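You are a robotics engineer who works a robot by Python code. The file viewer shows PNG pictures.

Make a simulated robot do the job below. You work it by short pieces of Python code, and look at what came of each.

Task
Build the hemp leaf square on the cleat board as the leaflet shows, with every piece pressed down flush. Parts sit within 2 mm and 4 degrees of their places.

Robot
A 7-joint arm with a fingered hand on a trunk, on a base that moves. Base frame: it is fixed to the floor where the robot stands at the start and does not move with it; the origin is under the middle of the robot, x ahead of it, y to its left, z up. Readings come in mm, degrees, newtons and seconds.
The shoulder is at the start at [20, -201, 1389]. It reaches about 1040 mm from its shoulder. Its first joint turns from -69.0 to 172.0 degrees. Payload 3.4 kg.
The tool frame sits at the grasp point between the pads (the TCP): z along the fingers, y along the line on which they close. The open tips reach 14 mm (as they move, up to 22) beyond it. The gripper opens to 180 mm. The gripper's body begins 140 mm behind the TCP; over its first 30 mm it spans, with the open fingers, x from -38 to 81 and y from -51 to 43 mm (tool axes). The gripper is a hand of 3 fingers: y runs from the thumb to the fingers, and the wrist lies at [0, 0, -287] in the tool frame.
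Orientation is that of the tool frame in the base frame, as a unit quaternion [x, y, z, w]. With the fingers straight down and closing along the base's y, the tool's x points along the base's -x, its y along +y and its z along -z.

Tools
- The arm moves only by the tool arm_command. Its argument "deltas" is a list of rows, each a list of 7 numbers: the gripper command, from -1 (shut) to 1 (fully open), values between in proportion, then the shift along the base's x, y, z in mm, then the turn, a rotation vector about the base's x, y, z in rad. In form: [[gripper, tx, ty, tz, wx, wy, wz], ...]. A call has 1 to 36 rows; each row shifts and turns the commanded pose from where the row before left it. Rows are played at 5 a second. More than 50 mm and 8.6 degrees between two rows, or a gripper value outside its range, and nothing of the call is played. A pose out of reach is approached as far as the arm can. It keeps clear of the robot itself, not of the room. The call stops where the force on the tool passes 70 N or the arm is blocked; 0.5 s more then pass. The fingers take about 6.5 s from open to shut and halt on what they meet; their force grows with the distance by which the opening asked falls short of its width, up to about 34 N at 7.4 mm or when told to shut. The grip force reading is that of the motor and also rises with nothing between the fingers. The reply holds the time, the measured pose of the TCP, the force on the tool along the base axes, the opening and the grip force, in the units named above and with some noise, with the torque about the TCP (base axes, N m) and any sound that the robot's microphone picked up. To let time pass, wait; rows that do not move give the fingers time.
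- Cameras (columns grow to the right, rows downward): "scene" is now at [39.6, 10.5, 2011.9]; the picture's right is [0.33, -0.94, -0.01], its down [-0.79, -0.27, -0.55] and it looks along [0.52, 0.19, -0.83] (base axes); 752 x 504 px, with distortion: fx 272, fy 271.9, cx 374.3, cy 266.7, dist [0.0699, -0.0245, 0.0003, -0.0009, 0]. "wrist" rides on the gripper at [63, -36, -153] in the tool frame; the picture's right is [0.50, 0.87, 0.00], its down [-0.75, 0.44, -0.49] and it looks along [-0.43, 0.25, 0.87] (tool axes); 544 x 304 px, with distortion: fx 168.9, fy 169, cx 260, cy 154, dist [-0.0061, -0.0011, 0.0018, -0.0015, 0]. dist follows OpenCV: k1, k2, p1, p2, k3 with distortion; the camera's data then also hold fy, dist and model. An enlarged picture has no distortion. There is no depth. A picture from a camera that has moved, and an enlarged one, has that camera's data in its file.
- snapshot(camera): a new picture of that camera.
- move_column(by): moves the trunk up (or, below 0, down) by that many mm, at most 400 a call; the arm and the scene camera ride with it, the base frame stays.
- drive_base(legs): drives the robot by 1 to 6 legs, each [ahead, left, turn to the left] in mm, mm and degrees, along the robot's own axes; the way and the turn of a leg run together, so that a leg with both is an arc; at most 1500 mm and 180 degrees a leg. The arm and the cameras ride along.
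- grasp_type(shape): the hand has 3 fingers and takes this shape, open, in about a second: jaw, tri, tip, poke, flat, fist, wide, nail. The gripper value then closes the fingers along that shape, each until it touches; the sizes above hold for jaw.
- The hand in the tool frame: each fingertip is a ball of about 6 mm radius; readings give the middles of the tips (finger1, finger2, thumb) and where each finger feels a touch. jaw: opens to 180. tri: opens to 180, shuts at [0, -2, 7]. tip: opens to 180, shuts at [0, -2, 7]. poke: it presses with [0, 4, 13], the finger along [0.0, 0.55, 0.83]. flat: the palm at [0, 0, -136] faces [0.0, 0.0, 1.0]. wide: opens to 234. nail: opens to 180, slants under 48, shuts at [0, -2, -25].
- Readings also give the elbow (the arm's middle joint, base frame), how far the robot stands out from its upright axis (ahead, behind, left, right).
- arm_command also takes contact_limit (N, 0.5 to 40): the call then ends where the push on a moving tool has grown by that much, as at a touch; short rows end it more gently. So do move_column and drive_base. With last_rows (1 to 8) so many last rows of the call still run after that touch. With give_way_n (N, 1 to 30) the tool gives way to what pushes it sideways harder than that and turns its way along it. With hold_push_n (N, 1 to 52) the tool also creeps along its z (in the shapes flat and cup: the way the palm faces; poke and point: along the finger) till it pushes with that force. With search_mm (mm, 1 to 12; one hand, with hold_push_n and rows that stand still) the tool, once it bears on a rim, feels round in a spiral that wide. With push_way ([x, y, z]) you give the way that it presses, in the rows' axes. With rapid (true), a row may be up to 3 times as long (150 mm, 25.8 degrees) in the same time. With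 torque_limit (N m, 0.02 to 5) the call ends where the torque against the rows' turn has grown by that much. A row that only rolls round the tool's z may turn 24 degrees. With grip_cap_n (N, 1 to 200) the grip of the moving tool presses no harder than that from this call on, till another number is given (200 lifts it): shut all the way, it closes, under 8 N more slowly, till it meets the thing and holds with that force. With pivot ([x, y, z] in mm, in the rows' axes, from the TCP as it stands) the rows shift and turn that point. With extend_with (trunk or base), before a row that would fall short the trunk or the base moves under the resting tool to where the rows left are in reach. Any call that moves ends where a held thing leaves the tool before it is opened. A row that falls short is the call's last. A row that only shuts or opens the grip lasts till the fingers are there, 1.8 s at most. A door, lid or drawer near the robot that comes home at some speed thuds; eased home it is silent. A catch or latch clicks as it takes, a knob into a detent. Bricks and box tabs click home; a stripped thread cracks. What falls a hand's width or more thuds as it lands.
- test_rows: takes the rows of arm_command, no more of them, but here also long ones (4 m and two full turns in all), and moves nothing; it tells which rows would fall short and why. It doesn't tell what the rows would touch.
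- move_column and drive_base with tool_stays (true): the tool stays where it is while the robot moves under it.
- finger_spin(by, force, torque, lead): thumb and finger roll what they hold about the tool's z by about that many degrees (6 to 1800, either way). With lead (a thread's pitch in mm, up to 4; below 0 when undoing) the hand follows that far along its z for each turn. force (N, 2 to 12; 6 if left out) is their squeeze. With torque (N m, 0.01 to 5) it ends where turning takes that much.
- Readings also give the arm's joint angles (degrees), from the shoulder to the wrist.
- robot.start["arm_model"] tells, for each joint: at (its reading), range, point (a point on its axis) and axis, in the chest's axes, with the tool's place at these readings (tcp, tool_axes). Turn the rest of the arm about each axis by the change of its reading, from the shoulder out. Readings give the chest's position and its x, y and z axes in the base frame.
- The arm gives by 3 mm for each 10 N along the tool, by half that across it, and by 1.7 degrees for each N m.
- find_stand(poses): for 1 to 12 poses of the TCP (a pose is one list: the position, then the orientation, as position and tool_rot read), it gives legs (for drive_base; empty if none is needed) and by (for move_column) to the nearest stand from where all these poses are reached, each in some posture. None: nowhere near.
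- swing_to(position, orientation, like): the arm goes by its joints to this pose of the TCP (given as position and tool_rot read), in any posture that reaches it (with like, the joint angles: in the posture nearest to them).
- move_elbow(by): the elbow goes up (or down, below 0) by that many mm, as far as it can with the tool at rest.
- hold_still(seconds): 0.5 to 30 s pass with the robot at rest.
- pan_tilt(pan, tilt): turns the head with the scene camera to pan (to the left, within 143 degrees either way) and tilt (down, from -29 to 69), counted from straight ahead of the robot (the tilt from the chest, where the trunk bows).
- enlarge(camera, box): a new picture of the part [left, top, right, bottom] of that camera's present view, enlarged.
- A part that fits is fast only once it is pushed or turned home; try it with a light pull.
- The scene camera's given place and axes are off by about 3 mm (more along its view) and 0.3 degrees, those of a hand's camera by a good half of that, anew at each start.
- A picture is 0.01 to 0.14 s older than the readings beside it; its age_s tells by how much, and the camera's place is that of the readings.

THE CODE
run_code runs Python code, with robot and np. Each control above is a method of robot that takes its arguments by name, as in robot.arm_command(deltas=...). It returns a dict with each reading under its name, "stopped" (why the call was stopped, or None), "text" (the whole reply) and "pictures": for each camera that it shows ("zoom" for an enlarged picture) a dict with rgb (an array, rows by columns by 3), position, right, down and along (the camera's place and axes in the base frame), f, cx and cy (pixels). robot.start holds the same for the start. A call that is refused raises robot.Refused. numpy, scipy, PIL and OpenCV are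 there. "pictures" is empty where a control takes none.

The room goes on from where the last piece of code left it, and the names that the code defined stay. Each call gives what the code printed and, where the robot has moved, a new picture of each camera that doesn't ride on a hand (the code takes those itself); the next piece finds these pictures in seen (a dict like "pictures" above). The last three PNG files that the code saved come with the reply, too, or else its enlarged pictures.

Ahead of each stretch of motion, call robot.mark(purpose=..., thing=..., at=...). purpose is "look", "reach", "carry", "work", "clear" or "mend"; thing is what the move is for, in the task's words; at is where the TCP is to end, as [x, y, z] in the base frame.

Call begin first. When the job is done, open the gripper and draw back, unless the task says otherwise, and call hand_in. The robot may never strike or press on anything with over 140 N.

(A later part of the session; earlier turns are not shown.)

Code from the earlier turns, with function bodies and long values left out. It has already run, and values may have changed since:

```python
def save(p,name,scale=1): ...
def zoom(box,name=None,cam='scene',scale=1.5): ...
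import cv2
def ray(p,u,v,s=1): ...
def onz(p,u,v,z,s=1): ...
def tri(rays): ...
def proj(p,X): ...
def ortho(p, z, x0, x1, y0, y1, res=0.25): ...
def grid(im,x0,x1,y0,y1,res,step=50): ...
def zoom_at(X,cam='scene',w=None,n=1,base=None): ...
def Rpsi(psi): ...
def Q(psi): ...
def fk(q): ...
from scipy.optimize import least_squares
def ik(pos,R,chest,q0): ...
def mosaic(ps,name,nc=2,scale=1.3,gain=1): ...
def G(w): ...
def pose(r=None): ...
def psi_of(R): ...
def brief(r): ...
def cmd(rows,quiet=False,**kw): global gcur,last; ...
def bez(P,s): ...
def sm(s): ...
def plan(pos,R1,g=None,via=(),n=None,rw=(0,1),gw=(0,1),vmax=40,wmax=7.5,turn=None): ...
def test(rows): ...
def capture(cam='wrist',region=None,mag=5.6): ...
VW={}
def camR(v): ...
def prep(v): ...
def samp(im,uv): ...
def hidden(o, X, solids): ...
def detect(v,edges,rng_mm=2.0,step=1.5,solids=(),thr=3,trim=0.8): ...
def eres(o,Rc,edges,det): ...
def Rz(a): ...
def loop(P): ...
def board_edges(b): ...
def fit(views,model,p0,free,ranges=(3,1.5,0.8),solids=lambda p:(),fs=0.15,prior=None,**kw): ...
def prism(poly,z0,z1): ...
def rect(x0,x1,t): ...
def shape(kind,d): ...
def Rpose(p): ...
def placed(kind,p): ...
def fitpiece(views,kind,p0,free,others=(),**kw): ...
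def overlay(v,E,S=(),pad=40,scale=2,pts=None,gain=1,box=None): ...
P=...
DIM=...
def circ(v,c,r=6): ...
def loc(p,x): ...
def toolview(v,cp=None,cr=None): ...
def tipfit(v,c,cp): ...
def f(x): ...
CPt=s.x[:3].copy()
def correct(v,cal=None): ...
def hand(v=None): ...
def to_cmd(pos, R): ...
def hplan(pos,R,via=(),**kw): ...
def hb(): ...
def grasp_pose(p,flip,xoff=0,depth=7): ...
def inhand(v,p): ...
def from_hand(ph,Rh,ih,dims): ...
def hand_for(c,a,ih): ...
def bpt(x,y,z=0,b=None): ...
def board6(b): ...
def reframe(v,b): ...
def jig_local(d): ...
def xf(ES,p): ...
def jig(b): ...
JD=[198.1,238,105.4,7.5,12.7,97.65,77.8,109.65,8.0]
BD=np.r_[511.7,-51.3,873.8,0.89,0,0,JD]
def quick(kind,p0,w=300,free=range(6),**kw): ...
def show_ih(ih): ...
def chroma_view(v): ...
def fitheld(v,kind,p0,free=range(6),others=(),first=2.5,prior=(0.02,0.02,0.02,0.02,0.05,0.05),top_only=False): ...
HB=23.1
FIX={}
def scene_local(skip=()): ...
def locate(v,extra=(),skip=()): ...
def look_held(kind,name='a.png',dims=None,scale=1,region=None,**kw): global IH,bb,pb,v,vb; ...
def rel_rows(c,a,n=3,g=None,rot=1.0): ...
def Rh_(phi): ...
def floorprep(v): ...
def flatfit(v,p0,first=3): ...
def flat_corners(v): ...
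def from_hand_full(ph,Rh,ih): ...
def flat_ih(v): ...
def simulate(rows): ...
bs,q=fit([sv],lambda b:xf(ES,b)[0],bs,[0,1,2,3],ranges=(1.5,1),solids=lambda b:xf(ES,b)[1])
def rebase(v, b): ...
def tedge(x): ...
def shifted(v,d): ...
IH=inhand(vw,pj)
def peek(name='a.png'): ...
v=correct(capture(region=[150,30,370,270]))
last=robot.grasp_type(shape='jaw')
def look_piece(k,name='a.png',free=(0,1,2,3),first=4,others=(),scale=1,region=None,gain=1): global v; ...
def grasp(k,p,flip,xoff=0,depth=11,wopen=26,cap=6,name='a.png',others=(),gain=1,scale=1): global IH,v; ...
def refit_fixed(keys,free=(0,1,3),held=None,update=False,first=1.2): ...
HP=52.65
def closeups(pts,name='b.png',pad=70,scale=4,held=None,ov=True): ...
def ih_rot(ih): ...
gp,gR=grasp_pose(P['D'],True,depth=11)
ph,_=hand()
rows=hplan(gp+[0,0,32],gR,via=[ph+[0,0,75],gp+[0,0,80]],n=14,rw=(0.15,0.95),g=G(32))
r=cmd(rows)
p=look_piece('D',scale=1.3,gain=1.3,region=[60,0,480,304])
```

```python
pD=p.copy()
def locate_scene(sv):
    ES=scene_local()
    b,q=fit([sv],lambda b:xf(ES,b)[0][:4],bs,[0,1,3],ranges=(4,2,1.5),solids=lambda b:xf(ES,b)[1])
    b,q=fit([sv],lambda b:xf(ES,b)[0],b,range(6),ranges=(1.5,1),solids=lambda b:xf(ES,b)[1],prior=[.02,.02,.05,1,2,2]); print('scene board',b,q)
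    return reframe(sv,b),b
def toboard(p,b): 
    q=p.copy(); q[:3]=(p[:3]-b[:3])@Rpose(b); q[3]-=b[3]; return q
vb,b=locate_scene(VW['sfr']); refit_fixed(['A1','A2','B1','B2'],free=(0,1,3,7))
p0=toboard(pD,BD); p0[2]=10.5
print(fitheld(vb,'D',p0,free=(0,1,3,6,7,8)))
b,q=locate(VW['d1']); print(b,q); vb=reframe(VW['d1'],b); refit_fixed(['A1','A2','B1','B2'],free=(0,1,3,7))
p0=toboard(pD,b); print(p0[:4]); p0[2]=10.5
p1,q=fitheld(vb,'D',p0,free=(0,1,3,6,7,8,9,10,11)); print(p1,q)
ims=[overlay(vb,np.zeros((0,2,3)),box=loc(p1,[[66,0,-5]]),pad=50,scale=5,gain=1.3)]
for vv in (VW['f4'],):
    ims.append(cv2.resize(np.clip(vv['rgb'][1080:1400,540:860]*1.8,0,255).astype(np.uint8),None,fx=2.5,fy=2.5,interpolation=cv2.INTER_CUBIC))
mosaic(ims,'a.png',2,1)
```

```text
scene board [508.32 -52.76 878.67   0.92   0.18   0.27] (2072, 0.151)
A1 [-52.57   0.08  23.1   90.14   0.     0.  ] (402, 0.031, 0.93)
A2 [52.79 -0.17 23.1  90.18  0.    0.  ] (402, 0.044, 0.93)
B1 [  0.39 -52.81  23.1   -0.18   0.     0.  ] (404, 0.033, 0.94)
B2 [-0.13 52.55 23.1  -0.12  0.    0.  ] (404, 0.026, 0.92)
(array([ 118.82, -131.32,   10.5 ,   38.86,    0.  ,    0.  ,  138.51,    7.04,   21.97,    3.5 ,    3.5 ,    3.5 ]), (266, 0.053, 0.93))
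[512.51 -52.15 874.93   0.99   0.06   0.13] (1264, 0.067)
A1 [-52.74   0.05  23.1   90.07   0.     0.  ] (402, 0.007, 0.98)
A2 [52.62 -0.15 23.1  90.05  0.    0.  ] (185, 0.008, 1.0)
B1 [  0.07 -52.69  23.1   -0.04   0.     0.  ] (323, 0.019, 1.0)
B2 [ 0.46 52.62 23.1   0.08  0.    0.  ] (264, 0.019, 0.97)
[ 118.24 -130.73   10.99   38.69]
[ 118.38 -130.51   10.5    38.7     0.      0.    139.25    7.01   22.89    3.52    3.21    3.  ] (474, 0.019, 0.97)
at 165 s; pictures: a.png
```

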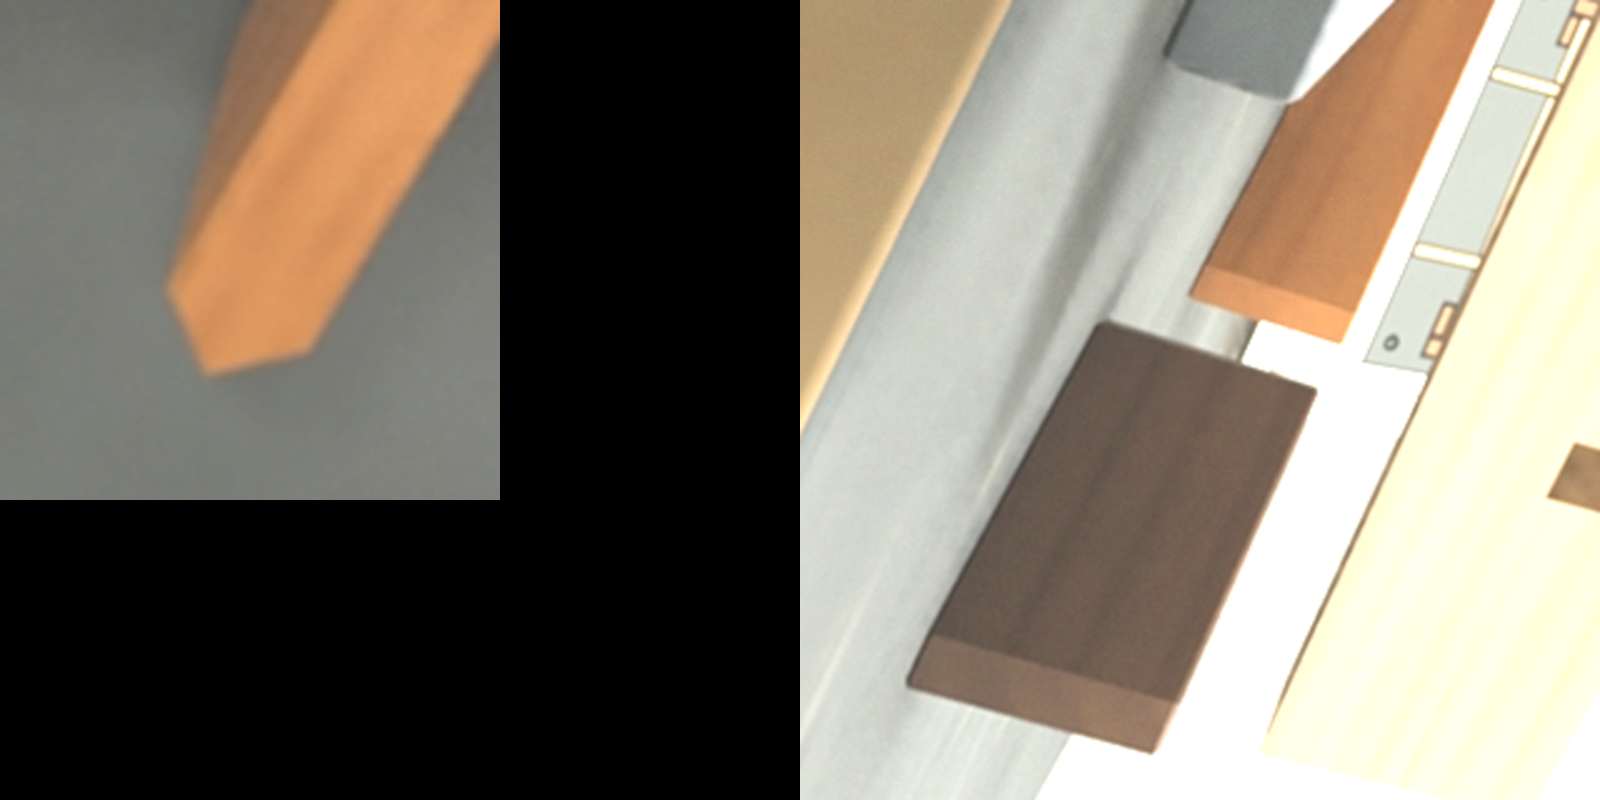

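```python
DIM['D']=[138.6,7.0,22.9,3.5,3.5,3.5]; pD[6:]=DIM['D']
ok=grasp('D',pD,True,scale=0.7,name='c.png',gain=1.2)
if ok and abs(ih_rot(IH)).max()<5 and last['grasp_force']>4:
    tp,tR=hand_for(bpt(0,0,2*HB+5),BD[3]+45,IH); ph,_=hand()
    robot.mark(purpose='carry',thing='diagonal',at=[float(x) for x in tp-[0,0,28]])
    rows=hplan(tp,tR,via=[ph+[0,0,60],ph+[0,0,110],tp+[0,0,35]],n=18,rw=(0.2,0.95),vmax=32)
    r=cmd(rows)
    if r['stopped'] is None: look_held('D',scale=1,region=[80,0,420,280]); refit_fixed(['A1','A2','B1','B2'],held='D')
```

```text
t 167.1 pos [ 629.5 -177.7  881.7] psi 219.62 tilt [0.22 0.08] F [-0.6, 0.3, 0.0] T [-0.01, 0.0, 0.01] w 26.7 gf 0.1 stop None
t 168.6 pos [ 631.  -178.2  880.3] psi 219.62 tilt [ 0.25 -0.03] F [0.1, 0.5, -0.2] T [0.0, -0.01, 0.01] w 7.5 gf 5.7 stop None
[[5.2, 4.2, 6.1], [-3.3, 3.9, 6.8], [-0.2, -10.6, 7.7]] [[3.3, 2.5, 8.4], [-2.7, 1.5, 6.6], [0.1, -7.1, 6.9]]
[ 634.28 -182.52  885.19   39.19    2.16    0.05] (405, 0.019, 0.9)
in hand [ 0.91 -4.47 -3.75] rot [-2.32  0.16  0.29]
t 172.6 pos [508.2 -46.4 922.1] psi 226.57 tilt [ 2.06 -1.61] F [1.0, 0.1, 0.3] T [0.01, 0.01, -0.02] w 7.5 gf 5.6 stop None
board [511.55 -51.52 872.94   0.93   0.15   0.08] (1607, 0.096)
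piece in board [-0.5   1.01 51.93 45.27 -0.64  0.48] (398, 0.039, 0.84) bottom [-0.45  0.7  29.03]
in hand [ 0.79 -4.41 -3.71] rot [-2.14  0.67  0.44]
A1 [-52.8    0.05  23.1   90.09   0.     0.  ] (328, 0.021, 0.98)
A2 [52.94 -0.02 23.1  90.16  0.    0.  ] (319, 0.022, 0.96)
B1 [  0.22 -52.7   23.1   -0.03   0.     0.  ] (404, 0.032, 0.98)
B2 [ 0.01 52.72 23.1   0.04  0.    0.  ] (265, 0.011, 1.0)
at 173 s; pictures: scene, c.png, a.png
```

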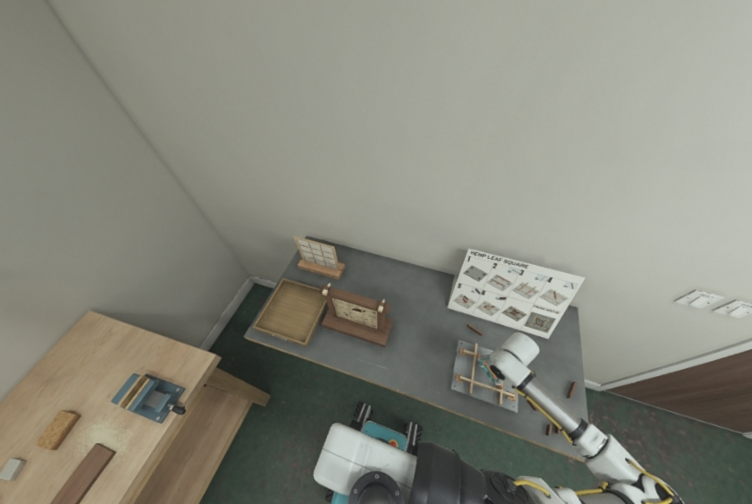

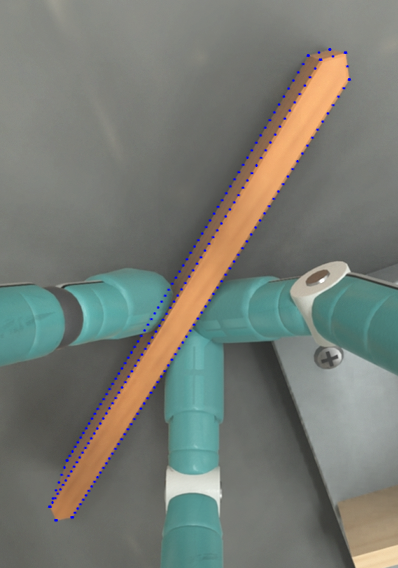

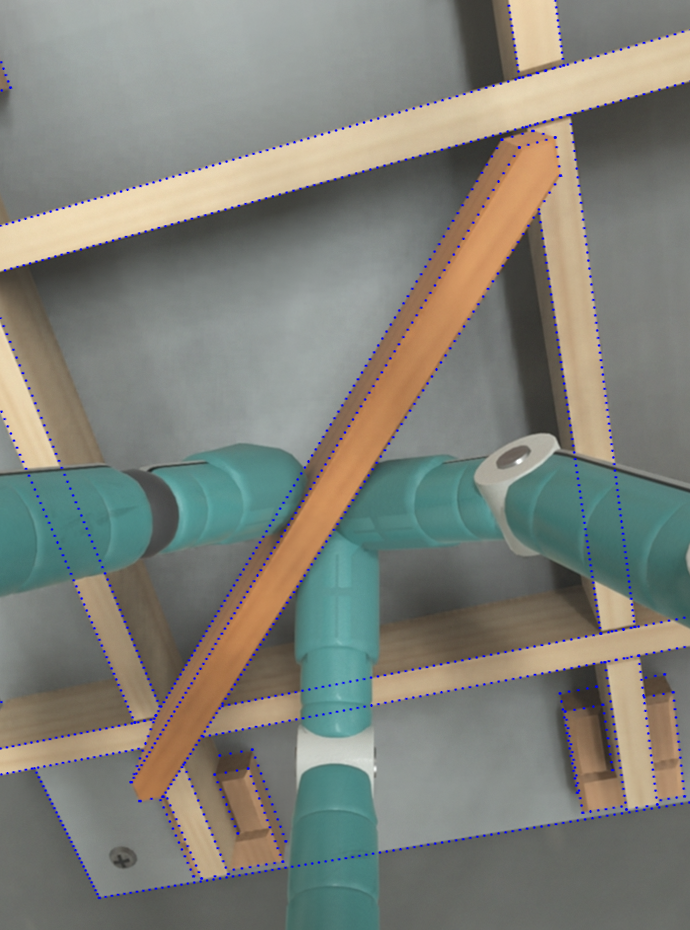

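```python
HP=52.72
for k,i,sg in (('A1',0,-1),('A2',0,1),('B1',1,-1),('B2',1,1)): FIX[k][i]=sg*HP; FIX[k][9]=2*HP
cmd(rel_rows([0,0,HB+22.9+1.2],45),contact_limit=3)
def ends(): print('bottom tips',loc(pb,[[pb[6]/2,0,-pb[8]],[-pb[6]/2,0,-pb[8]]]).round(2).tolist())
RB=[80,0,420,280]
look_held('D',scale=0.5,region=RB); ends()
closeups([[-48,-48,23],[48,48,23]],held='D',scale=5,pad=60)
```

```text
shift [ 0.52 -0.94 -4.67] turn [ 0.79  0.13 -0.27]
t 173.6 pos [507.6 -48.  916.9] psi 226.06 tilt [ 1.88 -1.19] F [0.1, 0.2, 0.9] T [0.01, 0.01, 0.0] w 7.5 gf 5.8 stop None
board [511.75 -51.26 873.48   0.96   0.01   0.19] (1605, 0.077)
piece in board [-0.42  0.32 46.99 44.77 -0.09  0.3 ] (400, 0.038, 0.85) bottom [-0.48  0.21 24.09]
in hand [ 0.79 -4.41 -3.71] rot [-2.12  0.71  0.44]
bottom tips [[48.71, 49.02, 23.74], [-49.67, -48.6, 24.45]]
at 174 s; pictures: scene, a.png, b.png
```

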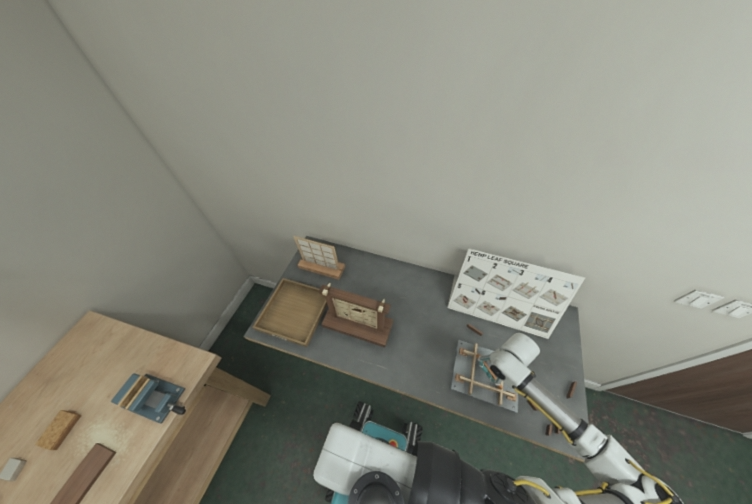

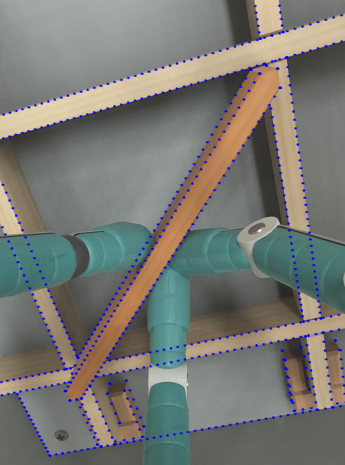

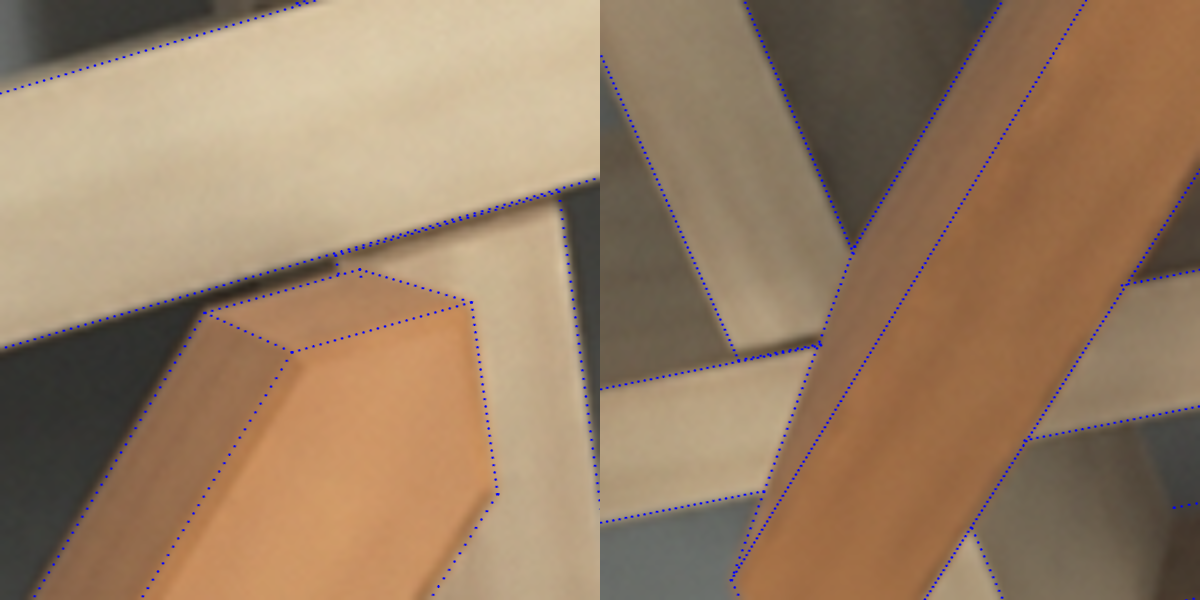

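```python
robot.mark(purpose='work',thing='diagonal',at=[508,-48,893])
rows=rel_rows([0,0,HB+22.9+0.6],45,n=2)+[[-1,0,0,-0.7,0,0,0]]*4
cmd(rows,contact_limit=2.5)
look_held('D',scale=0.5,region=RB); ends()
closeups([[-48,-48,23],[48,48,23]],held='D',scale=4,pad=60)
```

```text
shift [ 0.42 -0.3  -0.38] turn [ 0.27 -0.15  0.23]
t 175.1 pos [508.3 -48.3 912.4] psi 226.43 tilt [ 1.93 -0.42] F [0.9, 0.5, -0.3] T [-0.03, -0.01, -0.03] w 7.8 gf 6.0 stop None
board [511.21 -51.64 873.98   0.96   0.23   0.12] (1592, 0.092)
piece in board [-1.36 -1.53 44.24 44.76  0.57 -0.19] (394, 0.06, 0.82) bottom [-1.46 -1.32 21.34]
in hand [ 2.57 -4.45 -3.91] rot [-2.43  0.7   0.72]
bottom tips [[47.74, 47.48, 21.57], [-50.67, -50.12, 21.1]]
at 175 s; pictures: scene, a.png, b.png
```

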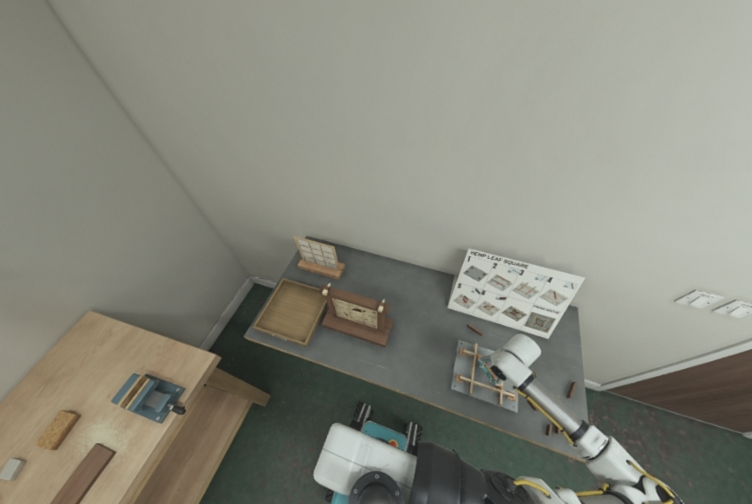

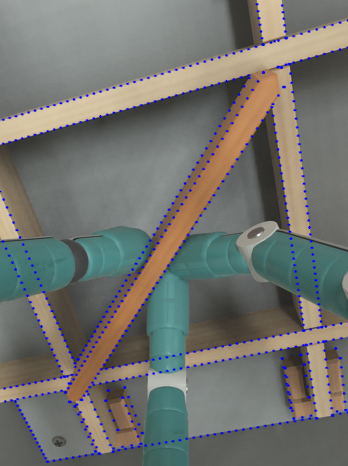

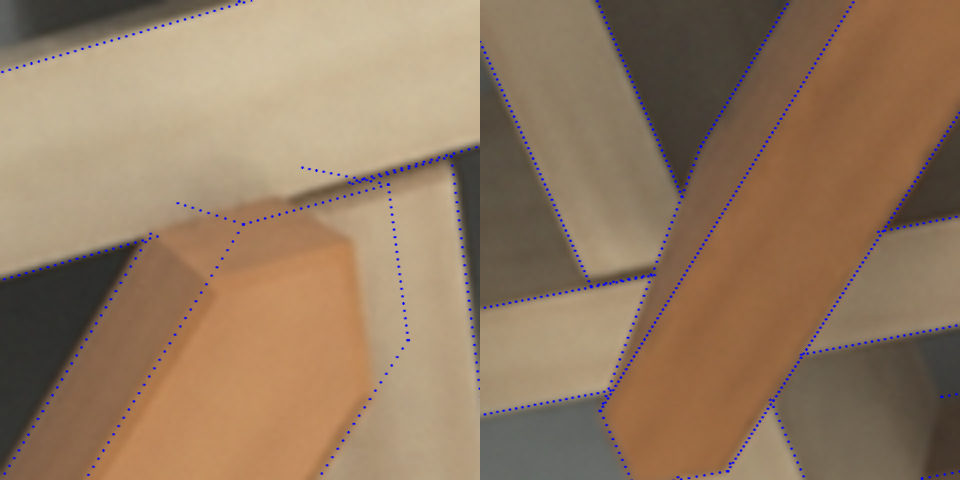

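```python
def hue_view(v):
    prep(v)
    if 'hu' not in v:
        b=cv2.GaussianBlur(v['rgb'].astype(np.float32),(0,0),1.0); L=b.sum(2)+15
        v['hu']=np.stack([(b[...,0]-b[...,2])/L*250,np.log(L)*45,(b[...,0]-b[...,1])/L*600],2).astype(np.float32)
    w=dict(v); w['fl']=v['hu']; return w
def fitrobust(v,kind,p0,others=(),starts=None,free=range(6),prior=(.05,.05,.05,.05,.1,.1)):
    vh=hue_view(v); best=None; free=list(free); pr=np.r_[prior,np.full(6,.05)][free]
    if starts is None: starts=[(0,0,0,0),(0,0,1.5,0),(0,0,-1.5,0),(0,0.9,0,0),(0,-0.9,0,0),(0.9,0,0,0),(-0.9,0,0,0),(0,0,0,2),(0,0,0,-2)]
    for dx,dy,pit,rol in starts:
        p=np.array(p0,float); p[:3]=loc(p,[dx,dy,0])[0]; p[5]+=pit; p[4]+=rol
        for rg in (1.3,1.0,0.7,0.5):
            E,S=placed(kind,p); d=detect(vh,E,rg,solids=S+list(others),step=0.8,trim=0.5,thr=1.5)
            if len(d)<10: break
            ln=np.linalg.norm(E[:,1]-E[:,0],axis=1)[d[:,0].astype(int)]; wt=np.where(ln<12,1.8,1.0)
            def f(x):
                q=p.copy(); q[free]=x
                return np.r_[eres(v['position'],camR(v),placed(kind,q)[0],d)*wt,(x-np.array(p0)[free])*pr]
            s=least_squares(f,p[free],loss='soft_l1' if rg>.9 else 'cauchy',f_scale=0.18); p[free]=s.x
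        else:
            r=abs(s.fun[:len(d)])/wt; sc=(np.exp(-(r/0.15)**2)*wt**2*np.minimum(d[:,3],12)).sum()
            if best is None or sc>best[0]: best=(sc,p,(len(d),round(float(np.median(r)),3),round(float((r<0.2).mean()),2),round(float(sc))))
    return best[1],best[2]
def look_held(kind,name='a.png',dims=None,scale=1,region=None,recapture=True,gain=1,**kw):
    global IH,v,vb,pb,bb
    dims=DIM[kind] if dims is None else dims
    if recapture:
        v=correct(capture(region=region or RB)); p0=from_hand(*hand(v),IH,dims)
        bb,q=locate(v,placed(kind,p0)[1]); print('board',bb,q)
        vb=reframe(v,bb)
    p0=from_hand(*hand(vb),IH,dims)
    pb,q=fitrobust(vb,kind,p0,others=scene_local()[1],**kw); print('piece in board',pb[:6],q)
    IH=inhand(vb,pb); show_ih(IH); ends()
    E,S=placed(kind,pb); E2,S2=scene_local()
    if name: save({'rgb':overlay(vb,np.concatenate([E,E2]),S+S2,scale=scale,box=E.reshape(-1,3),pad=130,gain=gain)},name)
IH=(np.array([0.79,-4.41,-3.71]),IH[1])
look_held('D',scale=0.5,recapture=False)
closeups([[-48,-48,23],[48,48,30]],held='D',scale=4,pad=70)
```

```text
piece in board [ 0.17 -0.12 44.53 45.07  0.64  1.91] (528, 0.059, 0.9, 4362)
in hand [ 0.48 -4.55 -4.17] rot [-2.51  2.8   0.38]
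bottom tips [[48.36, 48.57, 19.34], [-49.45, -49.52, 23.96]]
at 175 s; pictures: a.png, b.png
```

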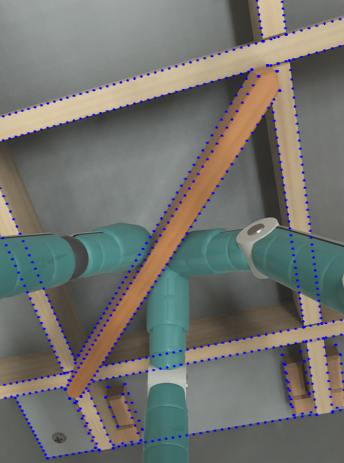

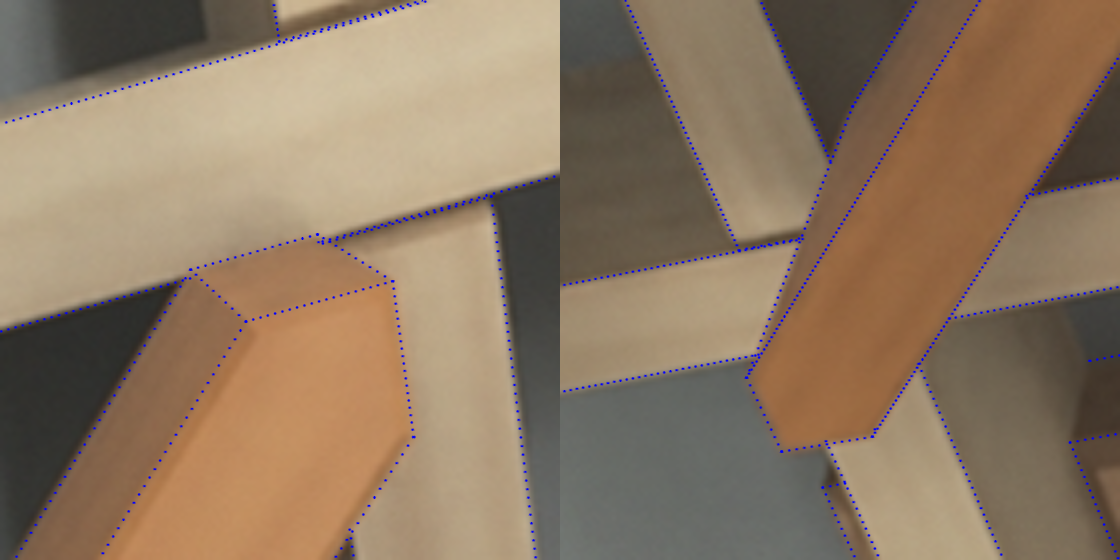

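```python
def pitchvec(deg,a): return Rz(BD[3]+a)@[0,np.radians(deg),0]
w=pitchvec(-1.6,45)
rows=[[-1,0.2,0.22,0,0,0,0]]*2+[[-1,0,0,-0.15,*(w/3)]]*3
cmd(rows,contact_limit=3)
look_held('D',scale=0.5)
closeups([[-48,-48,23],[48,48,30]],held='D',scale=4,pad=70,ov=False)
```

```text
t 176.5 pos [508.8 -47.9 913.1] psi 226.45 tilt [2.86 0.6 ] F [-0.2, -0.4, -0.3] T [0.0, -0.03, -0.04] w 7.8 gf 6.8 stop None
board [512.17 -51.6  874.03   1.     0.02  -0.22] (1440, 0.109)
piece in board [ 0.22 -0.98 43.54 45.39  0.95 -1.22] (509, 0.066, 0.94, 4261)
in hand [ 0.83 -4.66 -4.75] rot [-2.56  1.07  0.  ]
bottom tips [[48.95, 48.95, 22.12], [-48.37, -49.69, 19.17]]
at 177 s; pictures: scene, a.png, b.png
```

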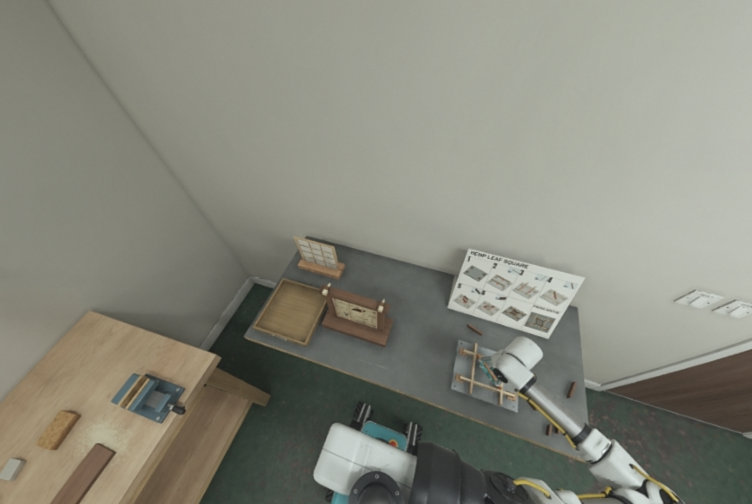

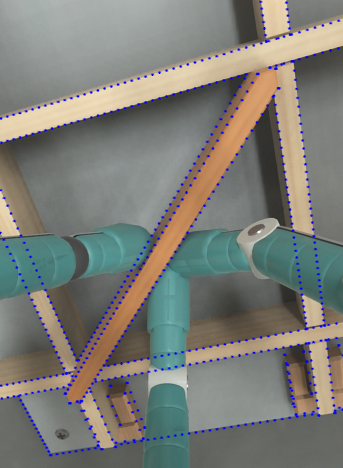

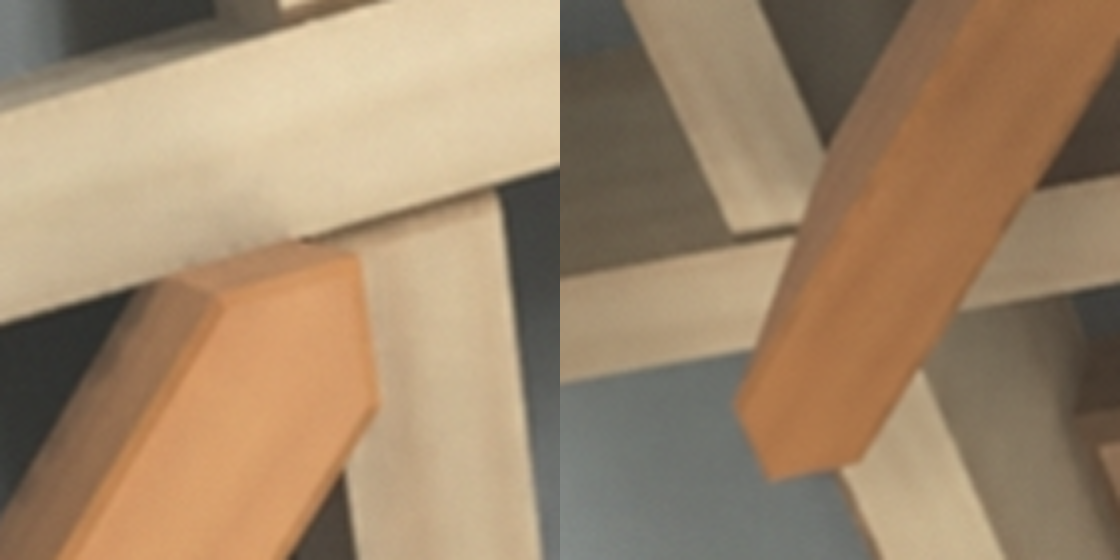

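```python
w=pitchvec(0.8,45)+Rz(BD[3]+45)@[np.radians(-0.6),0,0]
rows=[[-1,-0.05,0.2,-1.0,*(w/2)]]*2+[[-1,0,0,-1.9,0,0,0]]*10
cmd(rows,contact_limit=4); print(last['fingertips'],last.get('touch'),last.get('heard'))
look_held('D',scale=0.7)
closeups([[-48,-48,23],[48,48,23]],held='D',scale=4,pad=70,ov=False)
```

```text
t 179.4 pos [507.9 -46.  892.3] psi 226.45 tilt [ 2.84 -0.53] F [-0.2, -0.8, 0.8] T [0.02, 0.0, 0.01] w 7.8 gf 5.3 stop None
[[5.2, 4.2, 6.1], [-3.3, 3.9, 6.8], [-0.2, -10.6, 7.7]] [None, [-1.0, 1.4, 7.4], [-0.3, -7.0, 7.3]] None
board [512.21 -52.9  874.56   0.9   -0.28   0.04] (1401, 0.133)
piece in board [-0.08 -0.6  25.65 45.62  0.28  1.38] (468, 0.054, 0.9, 4388)
in hand [ 0.92 -4.91 -6.46] rot [-2.58  3.17 -0.19]
bottom tips [[47.91, 48.6, 1.08], [-49.0, -50.44, 4.43]]
at 179 s; pictures: scene, a.png, b.png
```

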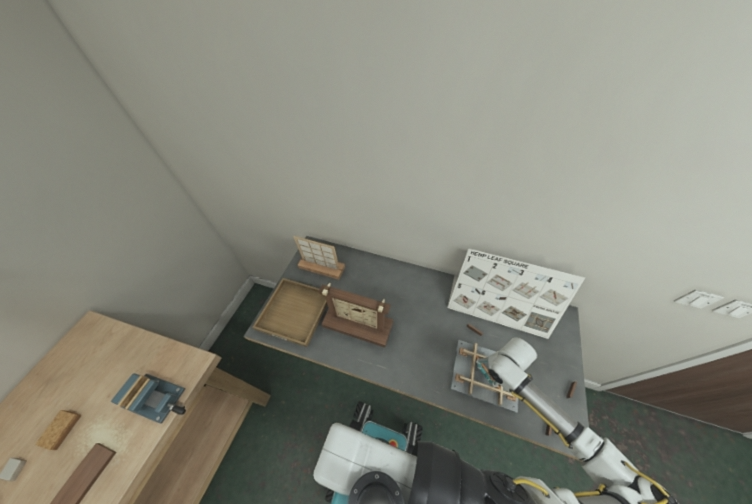

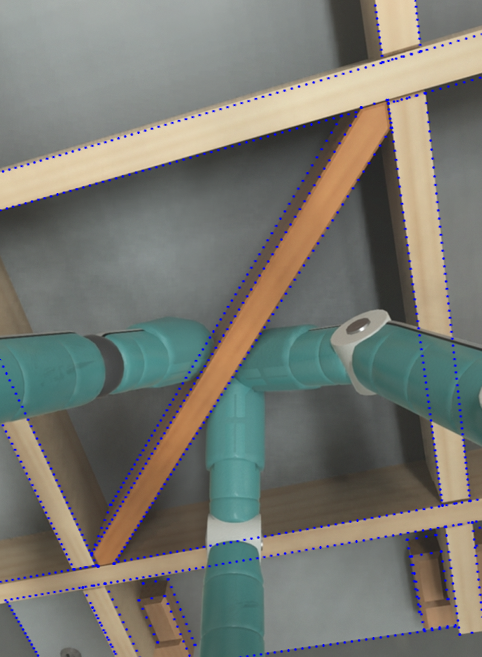

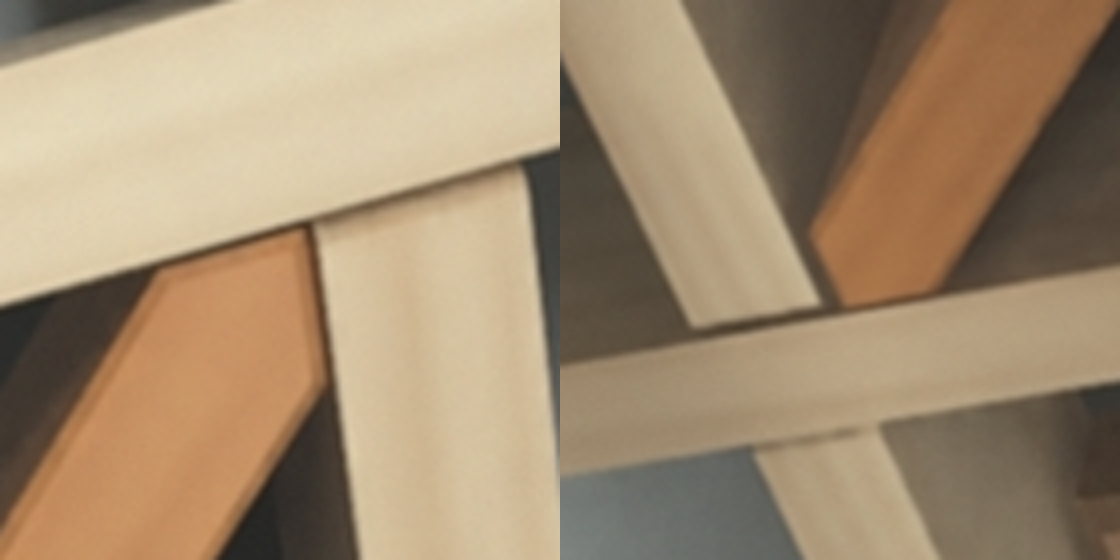

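```python
cmd([[-1,0,0,-0.5,0,0,0]]*3,contact_limit=3)
def loc_edges(o,skip=()):
    E0,S=jig_local(JD); E=list(E0[:4])
    for e in E0[4:]:
        if e[0,2]==0 and np.linalg.norm(e[1]-e[0])>15: E.append(e)
    for k,p in FIX.items():
        if k in skip: continue
        S=S+placed(k[0],p)[1]
        if k[0] not in 'AB': continue
        R=Rpose(p); ol=(o-p[:3])@R; L,t,h=p[6:9]
        for sg in (1,-1):
            wside=(sg*ol[1]-t/2)/ol[2]*h   # seen width of this side face
            if -0.3<wside<3.0: continue
            for a,b_ in ((-L/2,-58),(-47.5,47.5),(58,L/2)): E.append(loc(p,[[a,sg*t/2,0],[b_,sg*t/2,0]]))
    return np.array(E),S
def locate(v,extra=(),skip=()):
    ES=loc_edges((v['position']-BD[:3])@Rpose(BD),skip)
    b,q=fit([v],lambda b:xf(ES,b)[0][:4],BD[:6],[0,1,2,3],ranges=(4,2,1),solids=lambda b:xf(ES,b)[1]+list(extra),prior=[.2,.2,.2,2])
    b,q=fit([v],lambda b:xf(ES,b)[0],b,[0,1,2,3],ranges=(1.5,1),solids=lambda b:xf(ES,b)[1]+list(extra),prior=[.05,.05,.05,1])
    b,q=fit([v],lambda b:xf(ES,b)[0],b,range(6),ranges=(1.2,.8,.5),solids=lambda b:xf(ES,b)[1]+list(extra),prior=[.05,.05,.05,1,1,1])
    return b,q
v=correct(capture(region=RB)); FIX['D']=np.r_[0,0,22.7,45,0,0,DIM['D']]
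bb,q=locate(v); print(bb,q); vb=reframe(v,bb)
refit_fixed(['A1','A2','B1','B2'],first=0.6)
print(fitrobust(vb,'D',FIX['D'],others=scene_local(skip=('D',))[1],free=(2,5),starts=[(0,0,0,0)]))
E,S=scene_local(); save({'rgb':overlay(vb,np.concatenate([E,placed('D',FIX['D'])[0]]),S,box=placed('D',FIX['D'])[0].reshape(-1,3),pad=150,scale=1.2)},'a.png')
```

```text
t 180.3 pos [508.2 -46.  891.9] psi 226.45 tilt [ 2.9  -0.38] F [-0.3, -0.4, 3.6] T [0.01, 0.01, 0.04] w 7.8 gf 6.0 stop None
[512.07 -52.78 874.56   0.89  -0.4   -0.03] (956, 0.112)
A1 [-52.73  -0.38  23.1   90.01   0.     0.  ] (328, 0.022, 0.93)
A2 [53.02 -0.   23.1  89.73  0.    0.  ] (353, 0.03, 0.92)
B1 [  0.16 -53.16  23.1    0.38   0.     0.  ] (404, 0.019, 0.97)
B2 [ 0.05 52.94 23.1   0.41  0.    0.  ] (307, 0.024, 0.97)
(array([  0.  ,   0.  ,  20.9 ,  45.  ,   0.  ,  -2.54, 138.6 ,   7.  ,  22.9 ,   3.5 ,   3.5 ,   3.5 ]), (439, 0.166, 0.64, 2345))
at 180 s; pictures: scene, a.png
```

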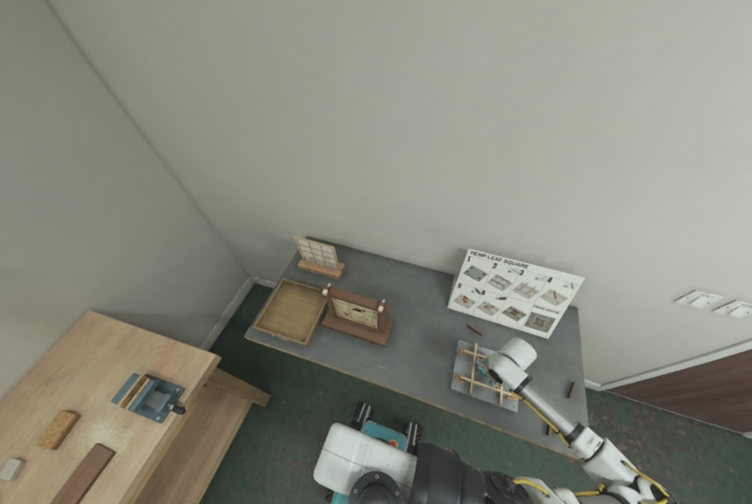

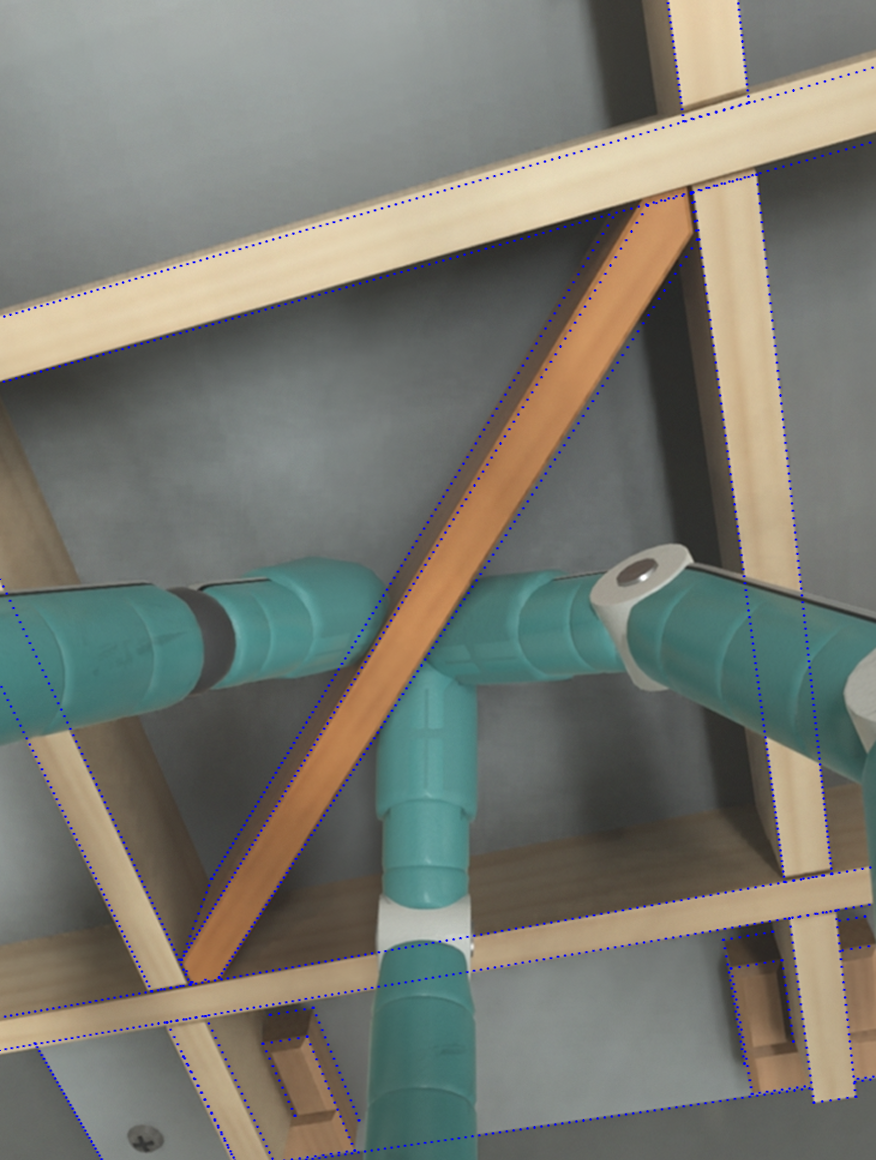

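```python
vD=v
w=toolview(VW['d1'],CPt); print(VW['d1']['read']['fingertips'])
def onplane(w,u,v_,s,n):
    o,d=ray(w,u,v_,s); n=np.array(n,float); return o-d*(o@n)/(d@n)
print('thumb knuckle',onplane(w,535,458,0.6,[1,0,0]),'sleeve end',onplane(w,577,449,0.6,[1,0,0]),'tip',onplane(w,606,447,0.6,[1,0,0]))
sv=VW['sfr']; vbs,b=locate_scene(sv); b1,_=locate(VW['d1'],skip=('D',)); vb1=reframe(VW['d1'],b1); ph,Rh=hand(vb1)
X,e=tri([ray(vbs,645,273,1.3),ray(vb1,838,416,0.6)]); print('f1 distal joint cap',(X-ph)@Rh,e)
X,e=tri([ray(vbs,691,275,1.3),ray(vb1,994,469,0.6)]); print('f1 mid joint cap',(X-ph)@Rh,e)
save({'rgb':sv['rgb'][30:270,380:620]},'a.png',5)
save({'rgb':VW['d1']['rgb'][620:1200,820:1480]},'b.png',2)
```

```text
[[18.9, 10.7, 6.6], [-20.4, 11.5, 8.1], [-0.2, -22.7, 6.8]]
thumb knuckle [  0.   -38.31 -21.88] sleeve end [  0.   -30.3   -5.18] tip [  0.   -23.14   5.96]
scene board [508.45 -52.9  878.24   0.93   0.17   0.28] (2074, 0.154)
f1 distal joint cap [ 40.39  21.98 -12.44] [3.03, 3.03]
f1 mid joint cap [ 52.5   30.55 -62.16] [3.35, 3.35]
at 180 s; pictures: a.png, b.png
```

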